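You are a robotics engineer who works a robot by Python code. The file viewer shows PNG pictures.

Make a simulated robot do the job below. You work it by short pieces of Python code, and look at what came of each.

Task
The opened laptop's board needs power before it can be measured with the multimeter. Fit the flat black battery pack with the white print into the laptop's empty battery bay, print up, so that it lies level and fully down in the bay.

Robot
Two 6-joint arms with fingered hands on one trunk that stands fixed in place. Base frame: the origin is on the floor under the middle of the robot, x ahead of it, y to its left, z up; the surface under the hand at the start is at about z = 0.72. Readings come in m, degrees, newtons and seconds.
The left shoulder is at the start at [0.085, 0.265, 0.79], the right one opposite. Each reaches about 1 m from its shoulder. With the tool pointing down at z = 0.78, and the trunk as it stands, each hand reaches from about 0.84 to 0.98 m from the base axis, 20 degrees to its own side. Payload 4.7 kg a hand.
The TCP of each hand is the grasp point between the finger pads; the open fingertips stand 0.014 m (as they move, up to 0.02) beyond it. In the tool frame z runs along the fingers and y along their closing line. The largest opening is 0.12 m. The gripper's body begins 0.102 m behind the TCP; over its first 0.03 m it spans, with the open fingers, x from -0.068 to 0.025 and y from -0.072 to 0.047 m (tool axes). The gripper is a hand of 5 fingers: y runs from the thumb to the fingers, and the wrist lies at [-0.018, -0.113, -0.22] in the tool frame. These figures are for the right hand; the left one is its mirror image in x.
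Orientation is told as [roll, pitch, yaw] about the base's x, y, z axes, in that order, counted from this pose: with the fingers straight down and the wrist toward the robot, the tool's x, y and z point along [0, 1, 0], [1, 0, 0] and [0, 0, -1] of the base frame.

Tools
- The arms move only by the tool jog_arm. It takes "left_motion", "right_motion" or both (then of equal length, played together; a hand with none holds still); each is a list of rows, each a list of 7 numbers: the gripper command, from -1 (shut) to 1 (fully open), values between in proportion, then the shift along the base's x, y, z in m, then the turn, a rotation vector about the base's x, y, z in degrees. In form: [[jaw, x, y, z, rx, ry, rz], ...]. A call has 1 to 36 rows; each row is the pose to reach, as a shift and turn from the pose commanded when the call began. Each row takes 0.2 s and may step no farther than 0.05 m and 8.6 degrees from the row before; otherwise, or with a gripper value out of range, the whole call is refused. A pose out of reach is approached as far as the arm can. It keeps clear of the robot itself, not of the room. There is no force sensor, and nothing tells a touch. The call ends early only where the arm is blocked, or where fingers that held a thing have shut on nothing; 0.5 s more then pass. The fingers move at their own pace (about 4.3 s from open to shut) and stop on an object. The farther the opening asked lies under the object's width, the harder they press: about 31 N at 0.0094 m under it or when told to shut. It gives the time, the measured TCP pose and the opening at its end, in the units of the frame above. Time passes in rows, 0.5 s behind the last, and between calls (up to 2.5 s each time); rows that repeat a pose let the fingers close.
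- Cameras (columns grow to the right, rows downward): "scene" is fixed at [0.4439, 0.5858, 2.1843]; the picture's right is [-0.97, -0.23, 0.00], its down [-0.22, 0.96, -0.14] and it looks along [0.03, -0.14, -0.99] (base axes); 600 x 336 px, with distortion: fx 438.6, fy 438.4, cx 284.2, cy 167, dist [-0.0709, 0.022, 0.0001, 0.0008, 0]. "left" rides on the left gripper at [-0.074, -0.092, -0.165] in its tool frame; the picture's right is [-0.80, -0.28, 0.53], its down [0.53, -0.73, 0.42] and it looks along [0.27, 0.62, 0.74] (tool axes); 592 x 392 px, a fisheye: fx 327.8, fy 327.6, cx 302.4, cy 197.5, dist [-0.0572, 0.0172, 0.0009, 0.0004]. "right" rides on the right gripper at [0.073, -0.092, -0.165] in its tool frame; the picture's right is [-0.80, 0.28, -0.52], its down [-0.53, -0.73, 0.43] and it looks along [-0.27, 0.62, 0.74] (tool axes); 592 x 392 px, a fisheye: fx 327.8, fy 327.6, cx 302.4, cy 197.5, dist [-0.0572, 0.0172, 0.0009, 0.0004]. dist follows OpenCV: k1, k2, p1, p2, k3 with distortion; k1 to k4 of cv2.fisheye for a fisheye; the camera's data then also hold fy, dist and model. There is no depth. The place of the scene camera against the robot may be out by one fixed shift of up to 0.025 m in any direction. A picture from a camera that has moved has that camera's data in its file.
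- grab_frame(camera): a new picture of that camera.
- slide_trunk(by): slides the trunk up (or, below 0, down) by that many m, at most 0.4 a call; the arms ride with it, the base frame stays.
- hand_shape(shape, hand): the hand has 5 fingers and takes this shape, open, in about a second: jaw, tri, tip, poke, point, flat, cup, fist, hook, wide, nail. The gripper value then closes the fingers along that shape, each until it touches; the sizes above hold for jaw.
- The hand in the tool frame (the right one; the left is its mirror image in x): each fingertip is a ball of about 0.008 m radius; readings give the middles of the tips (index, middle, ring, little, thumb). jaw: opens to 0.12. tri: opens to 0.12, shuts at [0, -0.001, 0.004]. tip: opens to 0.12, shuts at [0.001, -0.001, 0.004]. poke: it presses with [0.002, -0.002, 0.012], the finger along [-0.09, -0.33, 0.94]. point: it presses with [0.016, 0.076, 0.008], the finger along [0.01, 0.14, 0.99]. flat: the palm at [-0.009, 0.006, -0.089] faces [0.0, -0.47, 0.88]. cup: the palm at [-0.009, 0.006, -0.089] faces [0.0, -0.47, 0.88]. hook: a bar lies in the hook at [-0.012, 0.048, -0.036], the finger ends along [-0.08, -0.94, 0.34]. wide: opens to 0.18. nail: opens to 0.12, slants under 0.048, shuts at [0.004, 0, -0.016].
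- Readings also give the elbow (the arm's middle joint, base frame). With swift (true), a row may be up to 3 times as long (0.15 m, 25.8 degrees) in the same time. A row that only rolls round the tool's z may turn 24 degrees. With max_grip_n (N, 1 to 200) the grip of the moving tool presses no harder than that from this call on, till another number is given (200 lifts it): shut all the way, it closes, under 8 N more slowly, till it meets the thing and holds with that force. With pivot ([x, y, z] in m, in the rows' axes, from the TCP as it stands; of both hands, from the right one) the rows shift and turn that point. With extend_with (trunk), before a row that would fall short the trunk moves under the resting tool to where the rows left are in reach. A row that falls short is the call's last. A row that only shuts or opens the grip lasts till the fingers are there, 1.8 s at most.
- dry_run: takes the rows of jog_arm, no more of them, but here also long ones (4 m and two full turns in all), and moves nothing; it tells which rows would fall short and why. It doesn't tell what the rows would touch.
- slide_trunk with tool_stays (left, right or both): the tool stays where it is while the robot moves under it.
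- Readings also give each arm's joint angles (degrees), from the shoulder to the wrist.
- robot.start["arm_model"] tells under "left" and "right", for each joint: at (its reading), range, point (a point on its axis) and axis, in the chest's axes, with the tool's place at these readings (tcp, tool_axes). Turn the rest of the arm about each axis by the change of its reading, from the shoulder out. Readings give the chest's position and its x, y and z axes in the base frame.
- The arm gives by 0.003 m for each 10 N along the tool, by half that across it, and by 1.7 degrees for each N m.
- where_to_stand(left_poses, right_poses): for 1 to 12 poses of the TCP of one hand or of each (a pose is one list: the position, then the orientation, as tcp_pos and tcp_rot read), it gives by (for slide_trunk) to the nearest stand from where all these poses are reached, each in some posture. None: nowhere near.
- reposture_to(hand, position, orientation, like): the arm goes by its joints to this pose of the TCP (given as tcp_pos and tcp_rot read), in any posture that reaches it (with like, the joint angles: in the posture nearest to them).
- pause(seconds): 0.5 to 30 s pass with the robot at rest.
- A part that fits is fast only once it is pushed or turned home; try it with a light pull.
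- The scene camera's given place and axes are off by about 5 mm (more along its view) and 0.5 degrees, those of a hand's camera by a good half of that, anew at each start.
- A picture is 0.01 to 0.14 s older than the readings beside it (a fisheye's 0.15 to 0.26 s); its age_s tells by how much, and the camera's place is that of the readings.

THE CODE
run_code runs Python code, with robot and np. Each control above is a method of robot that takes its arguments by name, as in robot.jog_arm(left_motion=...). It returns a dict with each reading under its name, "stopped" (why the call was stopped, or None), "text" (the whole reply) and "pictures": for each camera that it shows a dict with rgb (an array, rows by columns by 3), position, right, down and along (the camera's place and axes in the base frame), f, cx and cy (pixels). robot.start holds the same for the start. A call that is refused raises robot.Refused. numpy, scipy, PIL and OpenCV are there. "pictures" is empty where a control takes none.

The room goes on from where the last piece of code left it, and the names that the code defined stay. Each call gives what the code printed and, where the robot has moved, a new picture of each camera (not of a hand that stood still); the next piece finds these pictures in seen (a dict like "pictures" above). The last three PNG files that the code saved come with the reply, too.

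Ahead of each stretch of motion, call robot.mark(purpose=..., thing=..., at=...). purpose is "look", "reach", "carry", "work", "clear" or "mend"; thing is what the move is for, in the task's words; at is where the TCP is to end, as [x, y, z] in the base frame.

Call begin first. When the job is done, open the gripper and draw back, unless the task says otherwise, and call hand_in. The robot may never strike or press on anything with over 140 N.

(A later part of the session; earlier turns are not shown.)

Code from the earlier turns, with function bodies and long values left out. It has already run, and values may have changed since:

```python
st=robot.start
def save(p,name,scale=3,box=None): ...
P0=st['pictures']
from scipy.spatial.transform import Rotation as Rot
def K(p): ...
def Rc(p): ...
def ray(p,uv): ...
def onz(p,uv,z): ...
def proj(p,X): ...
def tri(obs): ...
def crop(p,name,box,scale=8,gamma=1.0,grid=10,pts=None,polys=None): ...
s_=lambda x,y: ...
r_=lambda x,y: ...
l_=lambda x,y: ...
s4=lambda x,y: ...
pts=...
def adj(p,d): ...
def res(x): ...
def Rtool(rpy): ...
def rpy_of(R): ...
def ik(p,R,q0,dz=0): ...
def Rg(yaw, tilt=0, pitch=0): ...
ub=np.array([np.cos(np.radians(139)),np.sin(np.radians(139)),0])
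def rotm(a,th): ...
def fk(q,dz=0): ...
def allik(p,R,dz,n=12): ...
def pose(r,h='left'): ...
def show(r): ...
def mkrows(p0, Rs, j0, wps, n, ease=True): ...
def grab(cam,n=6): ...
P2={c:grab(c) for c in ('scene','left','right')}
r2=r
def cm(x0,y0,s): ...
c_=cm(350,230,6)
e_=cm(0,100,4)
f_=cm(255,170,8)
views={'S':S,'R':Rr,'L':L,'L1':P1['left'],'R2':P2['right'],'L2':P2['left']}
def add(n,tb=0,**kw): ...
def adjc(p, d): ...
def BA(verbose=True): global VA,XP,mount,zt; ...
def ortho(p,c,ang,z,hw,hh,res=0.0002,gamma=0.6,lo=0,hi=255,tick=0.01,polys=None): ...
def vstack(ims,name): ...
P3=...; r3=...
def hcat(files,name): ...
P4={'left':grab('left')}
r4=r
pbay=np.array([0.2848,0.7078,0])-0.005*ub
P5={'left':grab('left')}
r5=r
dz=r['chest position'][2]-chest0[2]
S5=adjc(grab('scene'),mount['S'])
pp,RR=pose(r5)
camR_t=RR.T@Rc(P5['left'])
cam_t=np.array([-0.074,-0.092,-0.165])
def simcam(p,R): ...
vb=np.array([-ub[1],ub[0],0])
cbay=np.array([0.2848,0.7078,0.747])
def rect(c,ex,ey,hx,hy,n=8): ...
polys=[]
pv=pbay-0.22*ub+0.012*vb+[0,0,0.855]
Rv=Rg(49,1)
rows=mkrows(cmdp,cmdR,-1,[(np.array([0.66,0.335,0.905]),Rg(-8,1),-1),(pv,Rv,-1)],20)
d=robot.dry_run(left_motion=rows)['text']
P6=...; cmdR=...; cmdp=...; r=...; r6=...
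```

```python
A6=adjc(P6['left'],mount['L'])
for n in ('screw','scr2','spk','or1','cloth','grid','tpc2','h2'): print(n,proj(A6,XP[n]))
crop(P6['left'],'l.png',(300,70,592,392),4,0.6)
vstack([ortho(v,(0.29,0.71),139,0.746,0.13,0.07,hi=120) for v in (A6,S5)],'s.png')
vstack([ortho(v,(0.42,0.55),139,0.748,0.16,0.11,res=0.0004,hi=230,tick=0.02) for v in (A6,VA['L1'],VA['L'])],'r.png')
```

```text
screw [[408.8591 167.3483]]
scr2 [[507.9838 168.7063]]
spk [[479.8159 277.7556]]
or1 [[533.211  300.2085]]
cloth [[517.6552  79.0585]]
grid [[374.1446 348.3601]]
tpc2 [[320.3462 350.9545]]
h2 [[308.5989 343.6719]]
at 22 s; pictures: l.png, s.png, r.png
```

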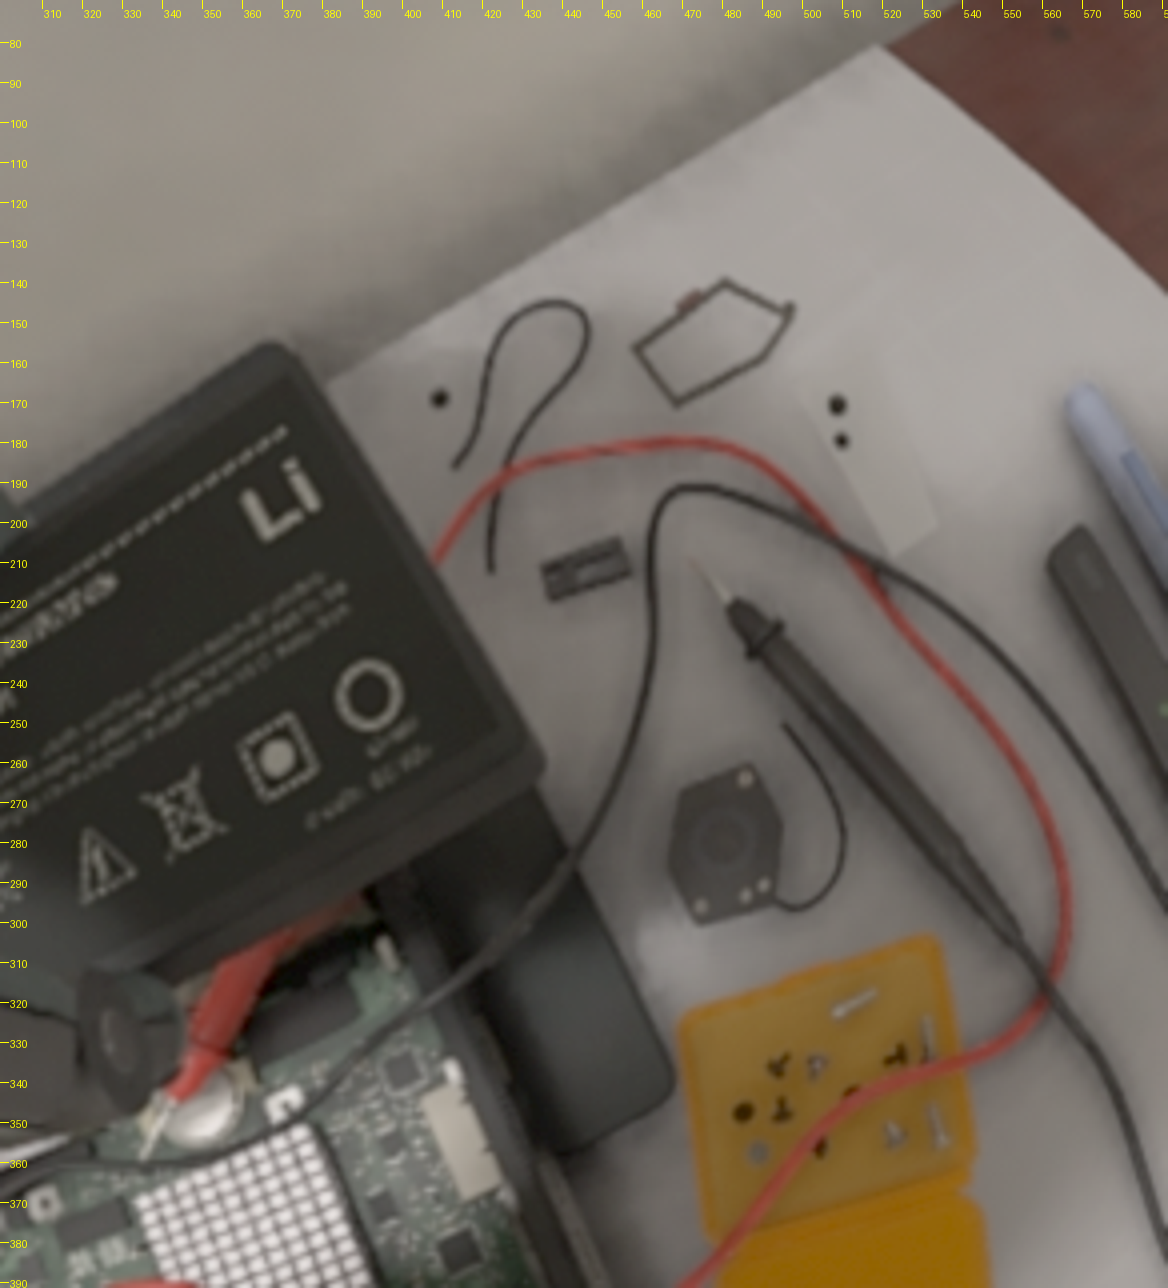

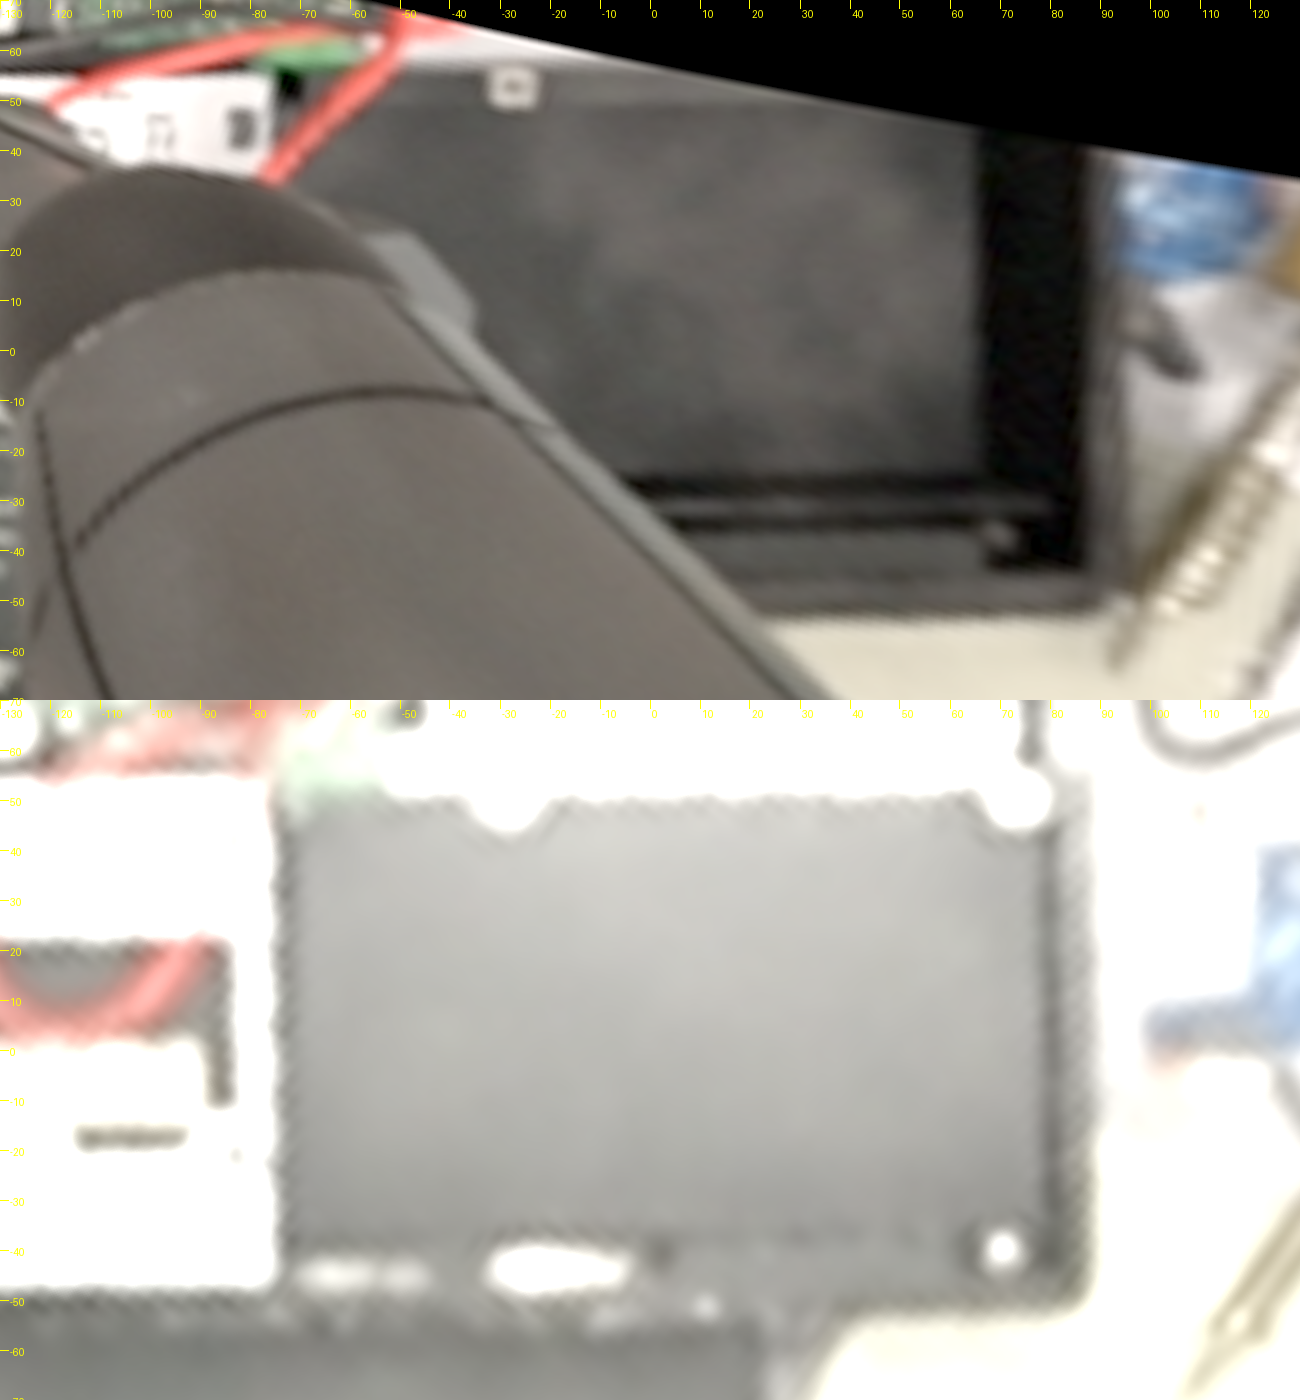

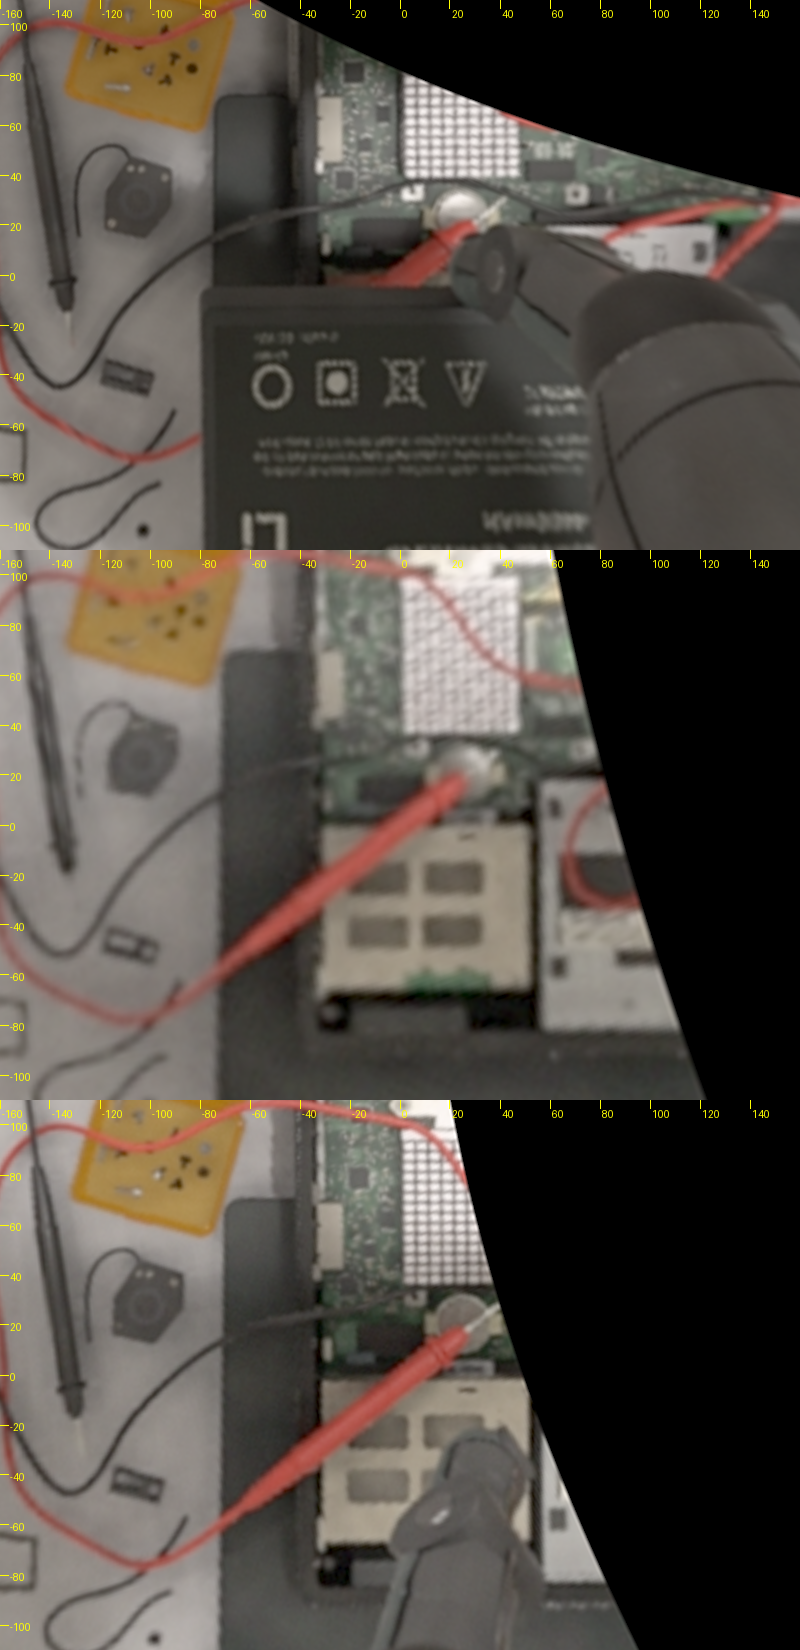

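```python
h_=cm(300,70,4); i_=cm(130,280,7)
views['L6']=P6['left']
add('screw',L6=h_(440,398)); add('scr2',L6=h_(838,405)); add('spk',L6=h_(721,842)); add('cloth',L6=h_(876,43)); add('grid',L6=h_(304,1122)); add('spot',L6=h_(1060,33))
add('scr3',1,L6=h_(842,441),L=l_(452,744),L1=c_(544,123),R2=e_(63,733))
add('os',0,L6=h_(743,1112),L=l_(792,1141),L1=c_(832,494),S=f_(304,99))
add('os2',0,L6=h_(759,1153),L=l_(828,1150),L1=c_(861,498))
add('boss1',0,L6=i_(1268,636),S=f_(454,491))
add('boss2',0,L6=i_(727,727),S=(265+619/10-.5,215+442/10-.5))
add('boss3',0,L6=i_(316,411),S=f_(538,1052))
BA(False)
O=np.array([0.29,0.71,0]); B=np.array([ub,vb,[0,0,1]]).T
tob=lambda X:((np.array(X)-O)@B*1000).round(1)
for n in ('boss1','boss2','boss3','grid','tpc','tpc2','h1','h2','os','screw'): print(n,tob(XP[n]),{v:(proj(VA[v],XP[n])[0]-uv).round(1) for v,uv in pts[n][1].items()})
print('cam6',tob(VA['L6']['position']),'camS',tob(VA['S']['position']))
# battery in hand: picture in a frame tied to the tool (level when tilt=1)
camRs=[pose(rr)[1].T@Rc(p) for rr,p in ((st,P0['left']),(r2,P2['left']),(r3,P3['left']),(r4,P4['left']),(r5,P5['left']),(r6,P6['left']))]
camts=[(p['position']-pose(rr)[0])@pose(rr)[1] for rr,p in ((st,P0['left']),(r2,P2['left']),(r3,P3['left']),(r4,P4['left']),(r5,P5['left']),(r6,P6['left']))]
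print(np.array(camts)); camR_t=Rot.from_matrix(camRs).mean().as_matrix(); print([Rot.from_matrix(camR_t.T@c).as_rotvec(degrees=True).round(2) for c in camRs])
def toolcam(p):
    q=adjc(simcam(np.zeros(3),Rg(-90,1)),mount['L']);q['rgb']=p['rgb'];q['f32']=p['f32'];return q
print(toolcam(P6['left'])['position'])
vstack([ortho(toolcam(p['left']),(-0.02,0),0,0.0,0.06,0.055,res=0.00015,hi=110) for p in (P4,P6)],'l.png')
S5=dict(VA['S'],rgb=S5['rgb'],f32=S5['f32'])
vstack([ortho(VA['L6'],(0.29,0.71),139,0.746,0.11,0.07,hi=70),ortho(S5,(0.29,0.71),139,0.746,0.11,0.07,lo=30,hi=90,gamma=1)],'s.png')
```

```text
[[ 0.0042  0.0056 -0.001  -0.003   0.0037 -0.0035]
 [ 0.0031 -0.0006  0.0021  0.001   0.0076 -0.0004]
 [ 0.      0.0015 -0.0007 -0.0035  0.0003  0.0044]] zt 0.7227610246324557 0.002264046772032252 cost 59.98118450359975 178
boss1 [-130.4   65.7  741.6] {'L6': array([-0.,  0.]), 'S': array([-0.,  0.])}
boss2 [-30.2  51.9 747.3] {'L6': array([-0. ,  0.1]), 'S': array([-0.2,  0.1])}
boss3 [ 69.4 -38.4 744.9] {'L6': array([ 0. , -0.1]), 'S': array([ 0.1, -0. ])}
grid [-202.4   73.5  748.5] {'L1': array([0.1, 0. ]), 'S': array([-0.1,  0.3]), 'L': array([-0.1, -0.1]), 'L6': array([-0. ,  0.1])}
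tpc [-146.4  -46.4  743.4] {'L1': array([0., 0.]), 'S': array([-0.1, -0. ])}
tpc2 [-148.4   53.2  743.8] {'L1': array([0.1, 0.2]), 'S': array([-0.3, -0.1])}
h1 [-140.8  -21.2  745.5] {'L1': array([0. , 0.1]), 'S': array([-0.1, -0.1])}
h2 [-143.2   43.5  751.9] {'L1': array([0., 0.]), 'S': array([-0.1, -0. ])}
os [-287.3  117.1  724.1] {'L6': array([ 0. , -0.1]), 'L': array([0.2, 0. ]), 'L1': array([-0.2, -0.4]), 'S': array([3.1, 1.6])}
screw [-308.8  -84.9  722.7] {'L': array([-0.1,  0.1]), 'S': array([ 0. , -0.1]), 'L1': array([ 0.1, -0.1]), 'L6': array([-0., -0.])}
cam6 [-296.   115.5 1023.2] camS [-190.6   -7.2 2184.5]
[[-0.0722 -0.0931 -0.1647]
 [-0.074  -0.0934 -0.1644]
 [-0.0756 -0.0915 -0.1655]
 [-0.0729 -0.0931 -0.166 ]
 [-0.0751 -0.0922 -0.166 ]
 [-0.0732 -0.0928 -0.165 ]]
[array([ 0.04, -0.04, -0.  ]), array([-0.  , -0.02,  0.01]), array([-0.03, -0.07,  0.05]), array([ 0.08,  0.01, -0.03]), array([ 0.08, -0.02,  0.05]), array([-0.16,  0.15, -0.06])]
[-0.0762  0.0936  0.1636]
at 22 s; pictures: l.png, s.png
```

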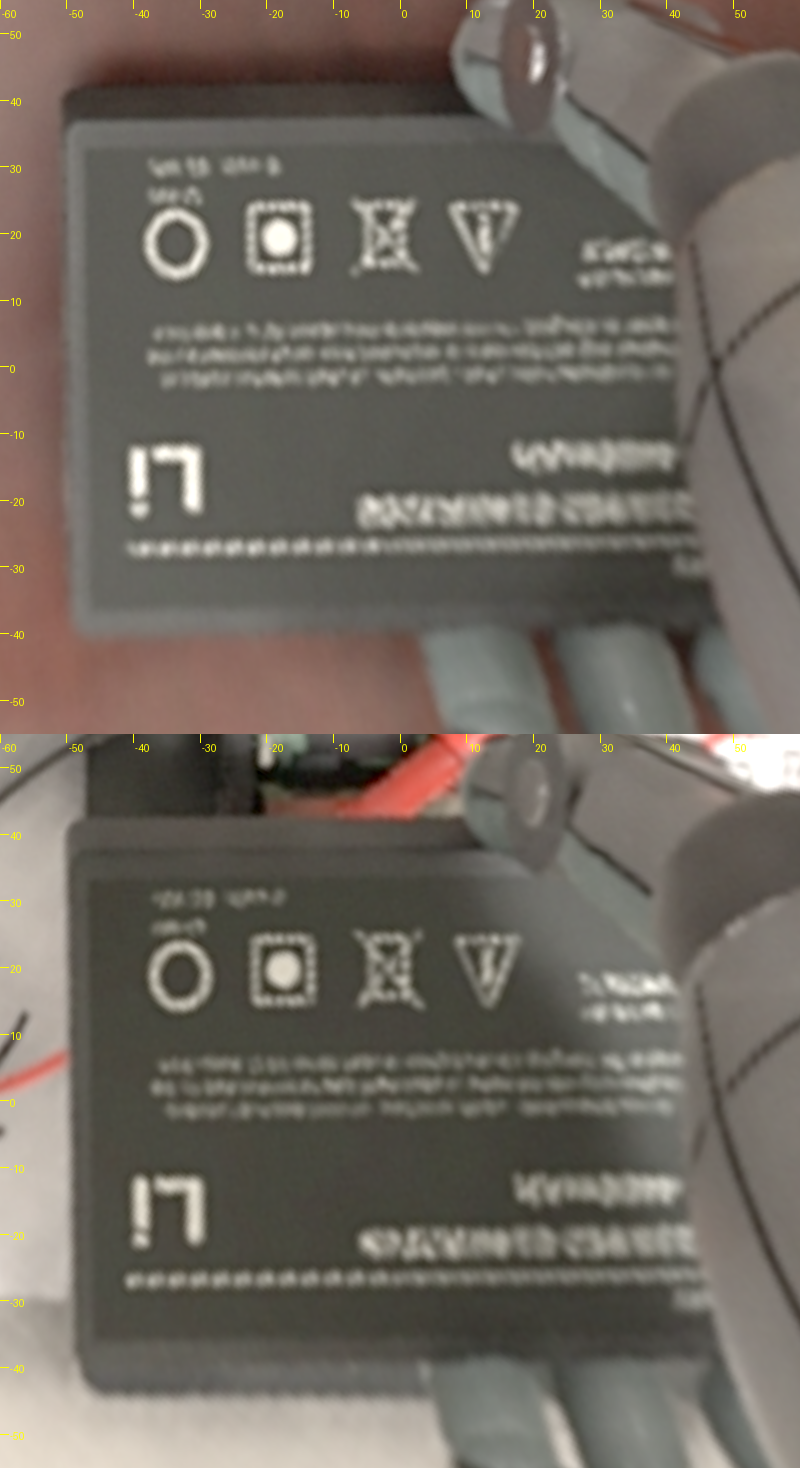

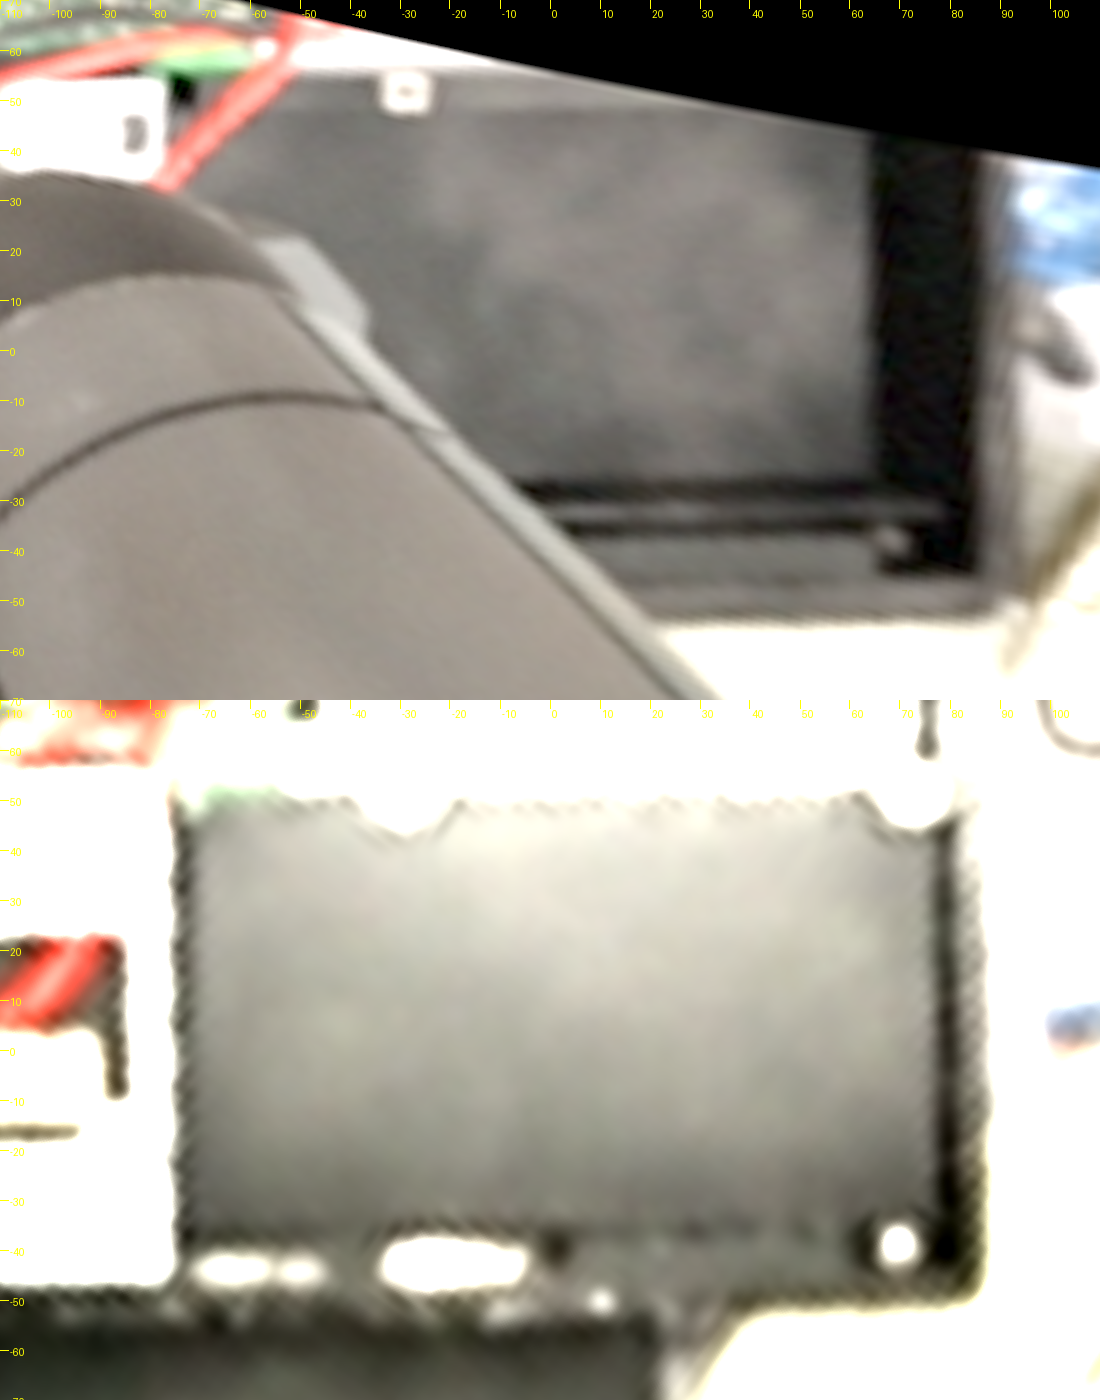

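```python
pts['os'][1].pop('S')
fromb=lambda x,y,z:O+B@np.array([x,y,z])/1000
p0=np.array(r['left_tcp_pos'])
ph=fromb(1.5,9.7,800); Rh=Rg(48.9,0.9)
rows=mkrows(p0,cmdR,-1,[(fromb(-65,10,832),Rh,-1),(ph,Rh,-1)],11)
d=robot.dry_run(left_motion=rows)['text'];print(d)
if d.startswith('every row'):
    robot.mark(purpose='carry',thing='battery pack',at=[float(a) for a in ph])
    r=robot.jog_arm(left_motion=rows); show(r)
    cmdR=Rh.copy(); print(tob(r['left_tcp_pos']))
    P7={c:grab(c) for c in ('left','scene')}; r7=r
    crop(P7['left'],'l.png',(240,130,560,392),4.5,0.55)
```

```text
max step 0.0256 0.0
every row is in reach
left fingertips at the last pose, as now bent (base frame): [[0.316, 0.732, 0.794], [0.301, 0.745, 0.795], [0.286, 0.758, 0.8], [0.272, 0.767, 0.815], [0.252, 0.669, 0.795]]
stopped None t 24.8
left_tcp_pos [0.2841, 0.7016, 0.7978]
left_tcp_rot [1.2, 0.0, 48.9]
left_finger_gap 0.0711
left_fingertips [[-0.0067, 0.0447, 0.0054], [0.0126, 0.045, 0.0052], [0.0335, 0.0448, -0.0003], [0.0501, 0.0413, -0.0144], [-0.0002, -0.0443, 0.0041]]
left_joint angles [-44.5, 79.8, 0.0, 117.9, 17.4, -50.8, 96.0]
left_elbow [-0.0612, 0.674, 1.2205]
chest position [0.0033, 0.0052, 1.2555]
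[ -1.1  10.2 797.8]
at 25 s; pictures: scene, left, l.png
```

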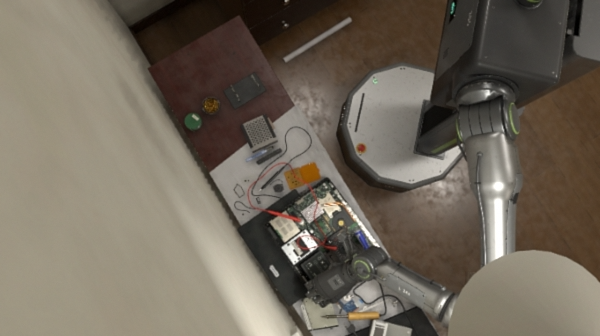

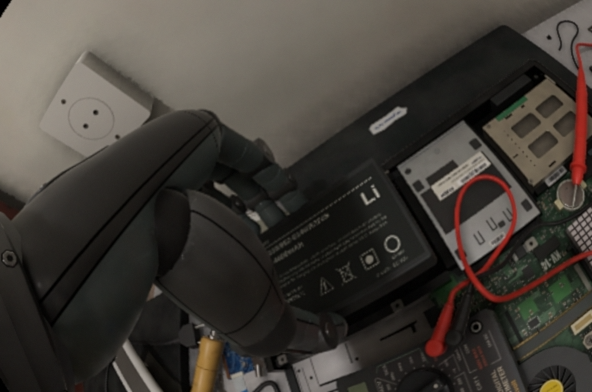

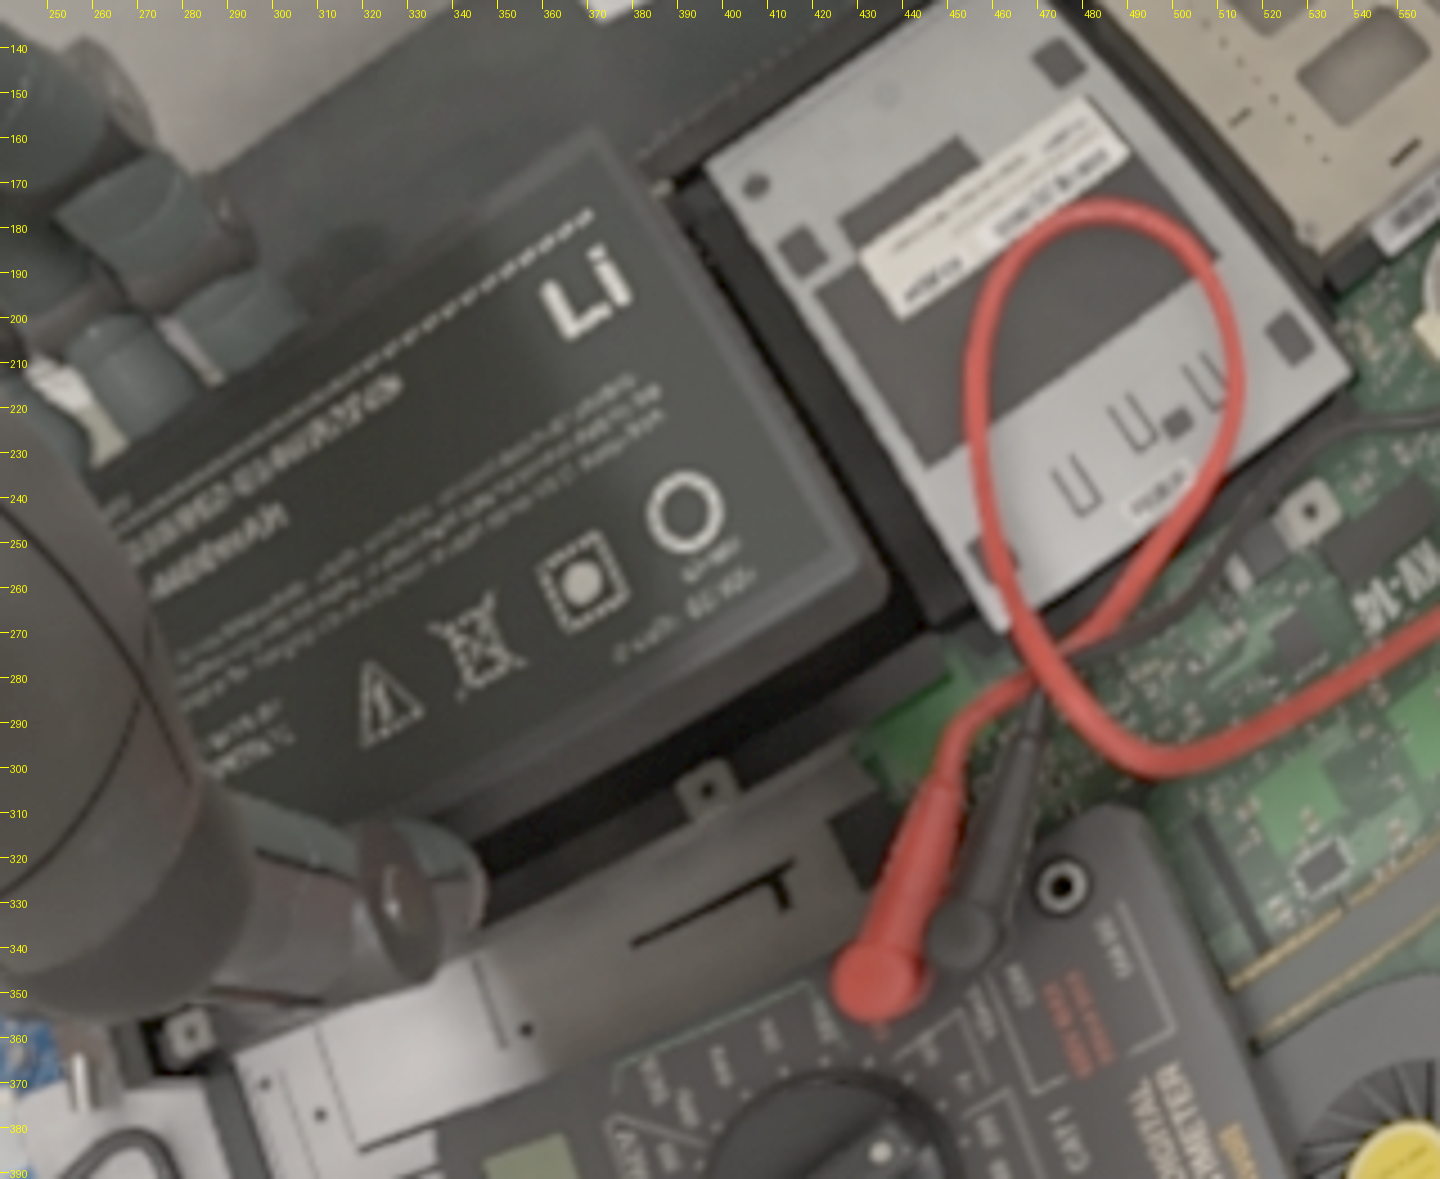

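```python
j_=cm(240,130,4.5)
views['L7']=P7['left']
add('boss1',L7=j_(1311,511)); add('boss2',L7=j_(707,790)); add('h1',L7=j_(1059,63)); add('h2',L7=j_(1290,338)); add('tpc2',L7=j_(1354,374))
add('boss4',0,L7=j_(189,1033),S=(265+805/10-.5,215+706/10-.5))
add('tpc3',0,L7=j_(1003,634),L6=i_(945,672))
add('h3',0,L7=j_(803,253),S=f_(352,711)); add('h4',0,L7=j_(992,557),L6=i_(957,594))
add('w2',L7=j_(1365,65))
add('plug',0,L7=j_(879,982),S=f_(641,626))
crop(P7['left'],'r.png',(440,0,592,140),7,0.6)
a=P7['left']['f32'][30:46,541:557].mean(2);wgt=np.clip(np.median(a)*0.8-a,0,None);yy,xx=np.mgrid[30:46,541:557];sc=((wgt*xx).sum()/wgt.sum(),(wgt*yy).sum()/wgt.sum());print(sc)
add('screw',L7=sc)
BA(False)
for n in ('boss1','boss2','boss3','boss4','tpc2','tpc3','h1','h2','h3','h4','plug','screw'): print(n,tob(XP[n]),{v:(proj(VA[v],XP[n])[0]-uv).round(1) for v,uv in pts[n][1].items()})
print('cam6',tob(VA['L6']['position']),'cam7',tob(VA['L7']['position']),tob(adjc(views['L7'],mount['L'])['position']))
vstack([ortho(VA[v],(0.29,0.71),139,0.746,0.11,0.07,res=0.00016,hi=70) for v in ('L7','L6')],'s.png')
print('disc change',np.abs(P7['scene']['f32'][245:336,530:600]-P6['scene']['f32'][245:336,530:600]).max())
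```

```text
(np.float64(548.7718908462124), np.float64(36.992530257008895))
[[ 0.0047  0.007  -0.0004 -0.0022  0.003  -0.0026]
 [ 0.0031 -0.0008  0.002   0.0006  0.0081  0.0004]
 [-0.0003  0.0017 -0.0007 -0.0025  0.0004  0.0053]] zt 0.722598302590424 0.0022177059680219702 cost 47.670230370597714 195
boss1 [-131.1   65.1  743.4] {'L6': array([-0. , -0.1]), 'S': array([-0. , -0.1]), 'L7': array([0. , 0.1])}
boss2 [-30.2  50.9 747.8] {'L6': array([-0.1, -0. ]), 'S': array([-0.1,  0.2]), 'L7': array([0.1, 0. ])}
boss3 [ 68.8 -39.3 745.8] {'L6': array([ 0. , -0.1]), 'S': array([ 0.1, -0. ])}
boss4 [ 72.1  50.1 746.5] {'L7': array([-0.,  0.]), 'S': array([-0.1,  0. ])}
tpc2 [-148.7   52.7  746.2] {'L1': array([0. , 0.2]), 'S': array([-0.2, -0.2]), 'L7': array([-0.,  0.])}
tpc3 [-80.3  54.6 751. ] {'L7': array([0., 0.]), 'L6': array([-0., -0.])}
h1 [-141.3  -21.5  748.1] {'L1': array([-0.,  0.]), 'S': array([-0. , -0.1]), 'L7': array([-0.,  0.])}
h2 [-142.7   42.4  748.7] {'L1': array([0.1, 0. ]), 'S': array([-0.1,  0.2]), 'L7': array([ 0., -0.])}
h3 [-84.7 -20.5 746.8] {'L7': array([-0.1,  0. ]), 'S': array([-0.1, -0.2])}
h4 [-84.6  42.8 748.5] {'L7': array([0., 0.]), 'L6': array([-0., -0.])}
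plug [-45.4  92.2 770.6] {'L7': array([-0.,  0.]), 'S': array([-0.1, -0. ])}
screw [-308.9  -85.6  722.4] {'L': array([-0.1,  0.1]), 'S': array([ 0., -0.]), 'L1': array([ 0.1, -0. ]), 'L6': array([0.1, 0.1]), 'L7': array([-0. , -0.1])}
cam6 [-295.7  115.2 1023.3] cam7 [-76.7 106.  962.5] [-76.7 105.7 962.5]
disc change 2.3333435
at 25 s; pictures: r.png, s.png
```

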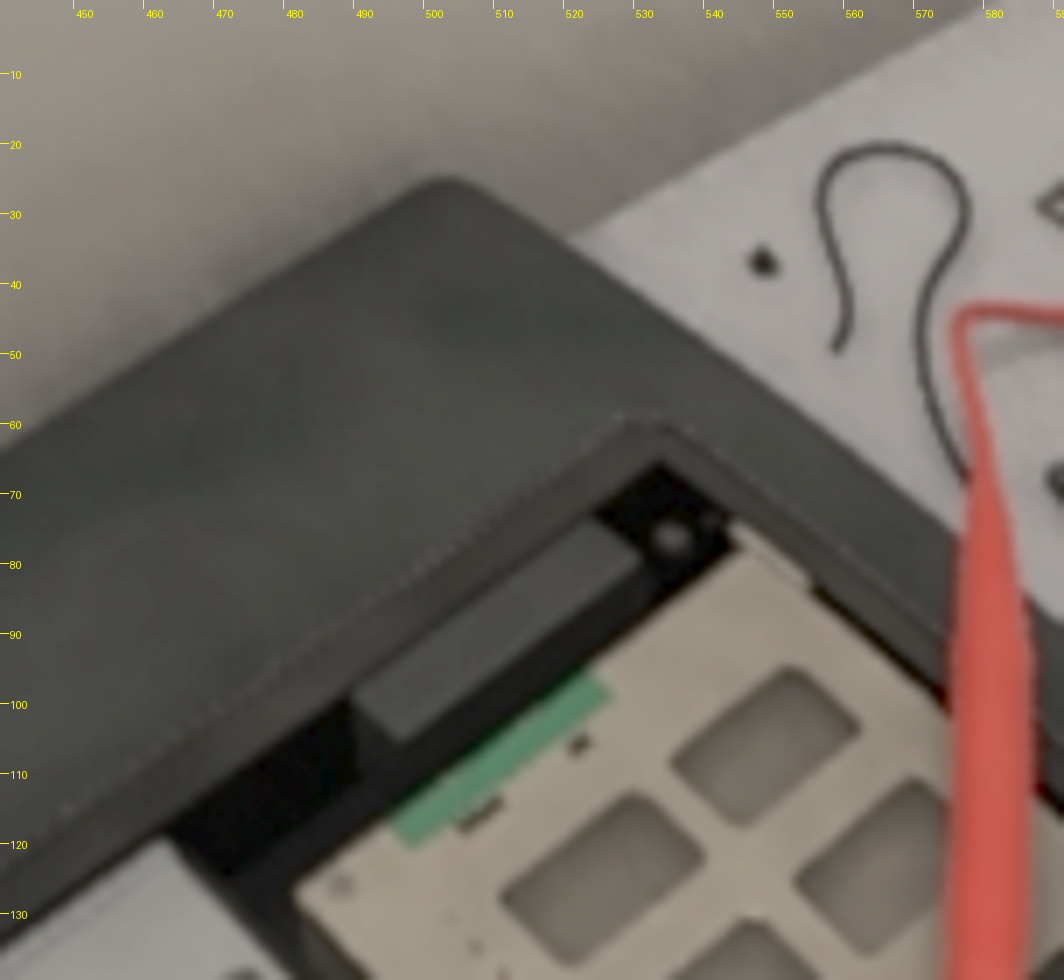

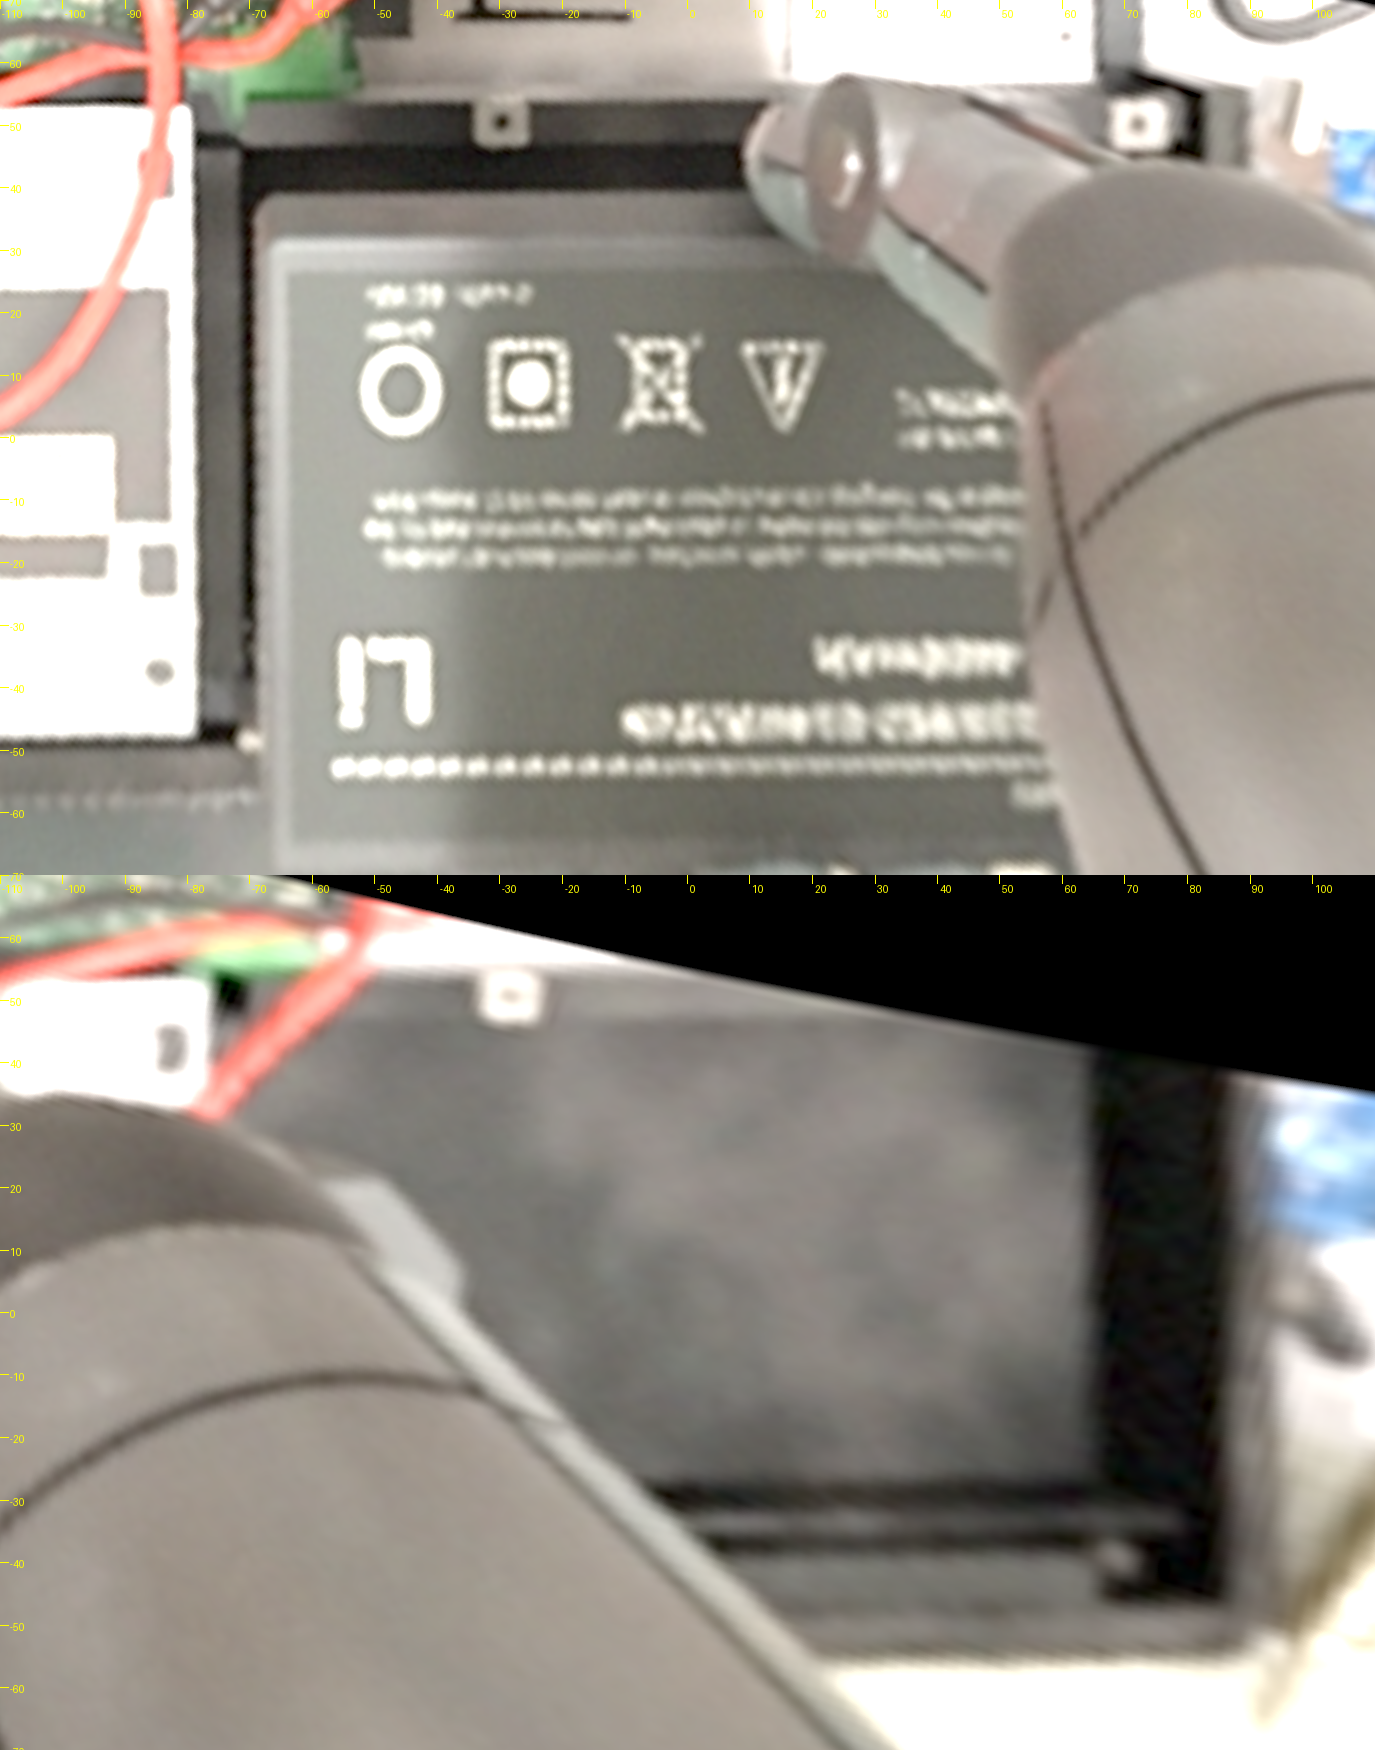

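```python
from scipy.ndimage import gaussian_filter1d
def edge(im,kind,pos,rng_,half=2.0,sign=0,nseg=6,pr=True,name=''):
    g=im.raw.mean(2); xs=im.xs*1000; ys=im.ys*1000
    if kind=='h': A=g;cross=ys;along=xs
    else: A=g.T;cross=xs;along=ys
    ci=np.where(np.abs(cross-pos)<=half)[0]; out=[]
    bs=np.linspace(rng_[0],rng_[1],nseg+1)
    for a,b in zip(bs[:-1],bs[1:]):
        pf=A[:,(along>=a)&(along<b)].mean(1); d=np.gradient(gaussian_filter1d(pf,1.5),cross)[ci]
        d=np.abs(d) if sign==0 else d*sign
        w=np.clip(d-0.5*d.max(),0,None); out.append(((a+b)/2,(w*cross[ci]).sum()/w.sum()))
    out=np.array(out);k,c=np.polyfit(out[:,0],out[:,1],1);an=np.degrees(np.arctan(k))*(1 if kind=='h' else -1)
    if pr: print(name,kind,'at0 %.2f mid %.2f ang %.2f sd %.2f'%(c,out[:,1].mean(),an,(out[:,1]-k*out[:,0]-c).std()))
    return k,c
im=ortho(VA['L7'],(0.29,0.71),139,0.746,0.16,0.08,res=0.0002)
edge(im,'h',47,(-68,-37),sign=1,name='rib a');edge(im,'h',47,(-23,7),sign=1,name='rib b');edge(im,'h',54,(-23,8),sign=1,name='drive');edge(im,'h',54,(-51,-37),sign=1,name='drive',nseg=3)
edge(im,'v',-71.3,(-25,44),sign=-1,name='end rib');edge(im,'v',-78.7,(-45,50),sign=-1,name='bracket');edge(im,'v',-148,(-45,50),sign=1,name='bracket2');edge(im,'h',-48,(-145,-82),sign=1,name='bracket3')
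edge(im,'h',39.3,(-64,5),sign=-1,name='bat bottom');edge(im,'h',32.3,(-64,-30),sign=-1,name='bat top');edge(im,'v',-69,(-25,34),half=1.5,sign=1,name='bat end bottom');edge(im,'v',-63.6,(-60,24),half=1.5,sign=-1,name='label end')
im=ortho(VA['L6'],(0.29,0.71),139,0.746,0.16,0.08,res=0.0002)
edge(im,'h',-27,(0,60),sign=1,name='far base');edge(im,'h',-31.5,(5,62),sign=-1,name='far top');edge(im,'h',-35,(5,62),half=1.5,sign=1,name='far top out');edge(im,'h',-56,(28,80),sign=-1,name='outer');edge(im,'h',47.3,(-22,25),sign=-1,name='near rib')
for P_,nm in ((P4,'4'),(P5,'5'),(P7,'7')):
    im=ortho(toolcam(P_['left']),(0,0),0,0.0,0.08,0.055,res=0.0002);print(nm)
    edge(im,'h',42,(-66,-15),name='bottom');edge(im,'h',37.2,(-66,-15),half=1.3,name='top');edge(im,'h',33.7,(-66,-15),half=1.3,name='label');edge(im,'h',-35.8,(-64,-20),half=1.5,name='label far');edge(im,'h',-39.6,(-64,-20),half=1.5,name='far');edge(im,'v',-66.7,(-33,30),half=1.2,name='label end')
for z,t in ((773,8),(765,8),(800,8),(765,1)):
    q,e=ik(fromb(-1,8,z),Rg(48.6,t),r['left_joint angles'],0.472);print(z,t,q.round(0),round(e,1),fk(q,0.472)[2][3])
```

```text
rib a h at0 47.16 mid 46.93 ang 0.25 sd 0.12
rib b h at0 47.31 mid 47.25 ang 0.48 sd 0.05
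drive h at0 54.18 mid 54.10 ang 0.65 sd 0.03
drive h at0 54.62 mid 53.84 ang 1.02 sd 0.04
end rib v at0 -71.49 mid -71.58 ang 0.51 sd 0.06
bracket v at0 -79.24 mid -79.27 ang 0.49 sd 0.02
bracket2 v at0 -148.23 mid -148.25 ang 0.41 sd 0.02
bracket3 h at0 -46.77 mid -47.67 ang 0.45 sd 0.03
bat bottom h at0 39.35 mid 39.17 ang 0.36 sd 0.01
bat top h at0 32.03 mid 31.88 ang 0.18 sd 0.01
bat end bottom v at0 -69.08 mid -69.10 ang 0.31 sd 0.03
label end v at0 -63.97 mid -63.84 ang 0.42 sd 0.03
far base h at0 -26.90 mid -26.59 ang 0.59 sd 0.15
far top h at0 -32.20 mid -31.70 ang 0.85 sd 0.05
far top out h at0 -35.35 mid -35.03 ang 0.56 sd 0.09
outer h at0 -56.79 mid -56.44 ang 0.37 sd 0.13
code30:12: RuntimeWarning: invalid value encountered in scalar divide
  w=np.clip(d-0.5*d.max(),0,None); out.append(((a+b)/2,(w*cross[ci]).sum()/w.sum()))
near rib h at0 nan mid nan ang nan sd nan
4
bottom h at0 41.86 mid 42.27 ang -0.58 sd 0.08
top h at0 37.54 mid 37.06 ang 0.68 sd 0.02
label h at0 33.66 mid 33.07 ang 0.83 sd 0.04
label far h at0 -35.83 mid -36.43 ang 0.81 sd 0.09
far h at0 -39.80 mid -40.05 ang 0.34 sd 0.33
label end v at0 -66.86 mid -66.84 ang 0.73 sd 0.05
5
bottom h at0 42.74 mid 42.25 ang 0.69 sd 0.02
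top h at0 37.39 mid 36.95 ang 0.62 sd 0.05
label h at0 33.68 mid 33.14 ang 0.77 sd 0.03
label far h at0 -35.47 mid -36.21 ang 1.01 sd 0.08
far h at0 -39.70 mid -40.24 ang 0.74 sd 0.03
label end v at0 -66.45 mid -66.44 ang 0.35 sd 0.03
7
bottom h at0 42.91 mid 42.58 ang 0.47 sd 0.01
top h at0 37.53 mid 37.18 ang 0.50 sd 0.03
label h at0 33.73 mid 33.29 ang 0.62 sd 0.03
label far h at0 -35.54 mid -36.03 ang 0.67 sd 0.05
far h at0 -40.59 mid -40.11 ang -0.66 sd 0.27
label end v at0 -66.51 mid -66.51 ang -0.18 sd 0.04
773 8 [-36.  69.   0. 116.  18. -62.  80.] 0.0 [-0.0699  0.6566  1.1383]
765 8 [-35.  68.   0. 115.  18. -62.  78.] 0.0 [-0.0726  0.6519  1.1263]
800 8 [-38.  76.   0. 118.  20. -61.  85.] 0.0 [-0.0571  0.6717  1.1836]
765 1 [-39.  71.   0. 113.  18. -51.  85.] 0.0 [-0.0797  0.6577  1.1534]
at 25 s; pictures: none, as the robot has not moved
```

```python
def move_b(dxyz,R,n,jaw=-1,purpose='carry',**kw):
    global r,cmdR
    p0=np.array(r['left_tcp_pos']); p1=p0+B@np.array(dxyz)/1000
    rows=mkrows(p0,cmdR,jaw,[(p1,R,jaw)],n)
    robot.mark(purpose=purpose,thing='battery pack',at=[float(a) for a in p1])
    r=robot.jog_arm(left_motion=rows,**kw); show(r); cmdR=R.copy(); print('tcp in bay',tob(r['left_tcp_pos']))
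move_b((-0.7,-4.5,-25),Rg(49.05,7.7),6)
P8={'left':grab('left')}; r8=r
crop(P8['left'],'l.png',(240,110,560,392),4.5,0.5)
```

```text
max step 0.0061 1.6
stopped None t 26.4
left_tcp_pos [0.2847, 0.7061, 0.7739]
left_tcp_rot [8.0, -0.1, 48.9]
left_finger_gap 0.0711
left_fingertips [[-0.0067, 0.0457, 0.0051], [0.0126, 0.045, 0.0052], [0.0322, 0.0445, -0.0004], [0.0501, 0.0413, -0.0144], [-0.0002, -0.0443, 0.0041]]
left_joint angles [-36.5, 70.2, 0.0, 116.3, 17.7, -61.9, 81.1]
left_elbow [-0.0712, 0.6599, 1.1459]
chest position [0.0033, 0.0051, 1.2555]
tcp in bay [  1.4   6.4 773.9]
at 26 s; pictures: scene, left, l.png
```

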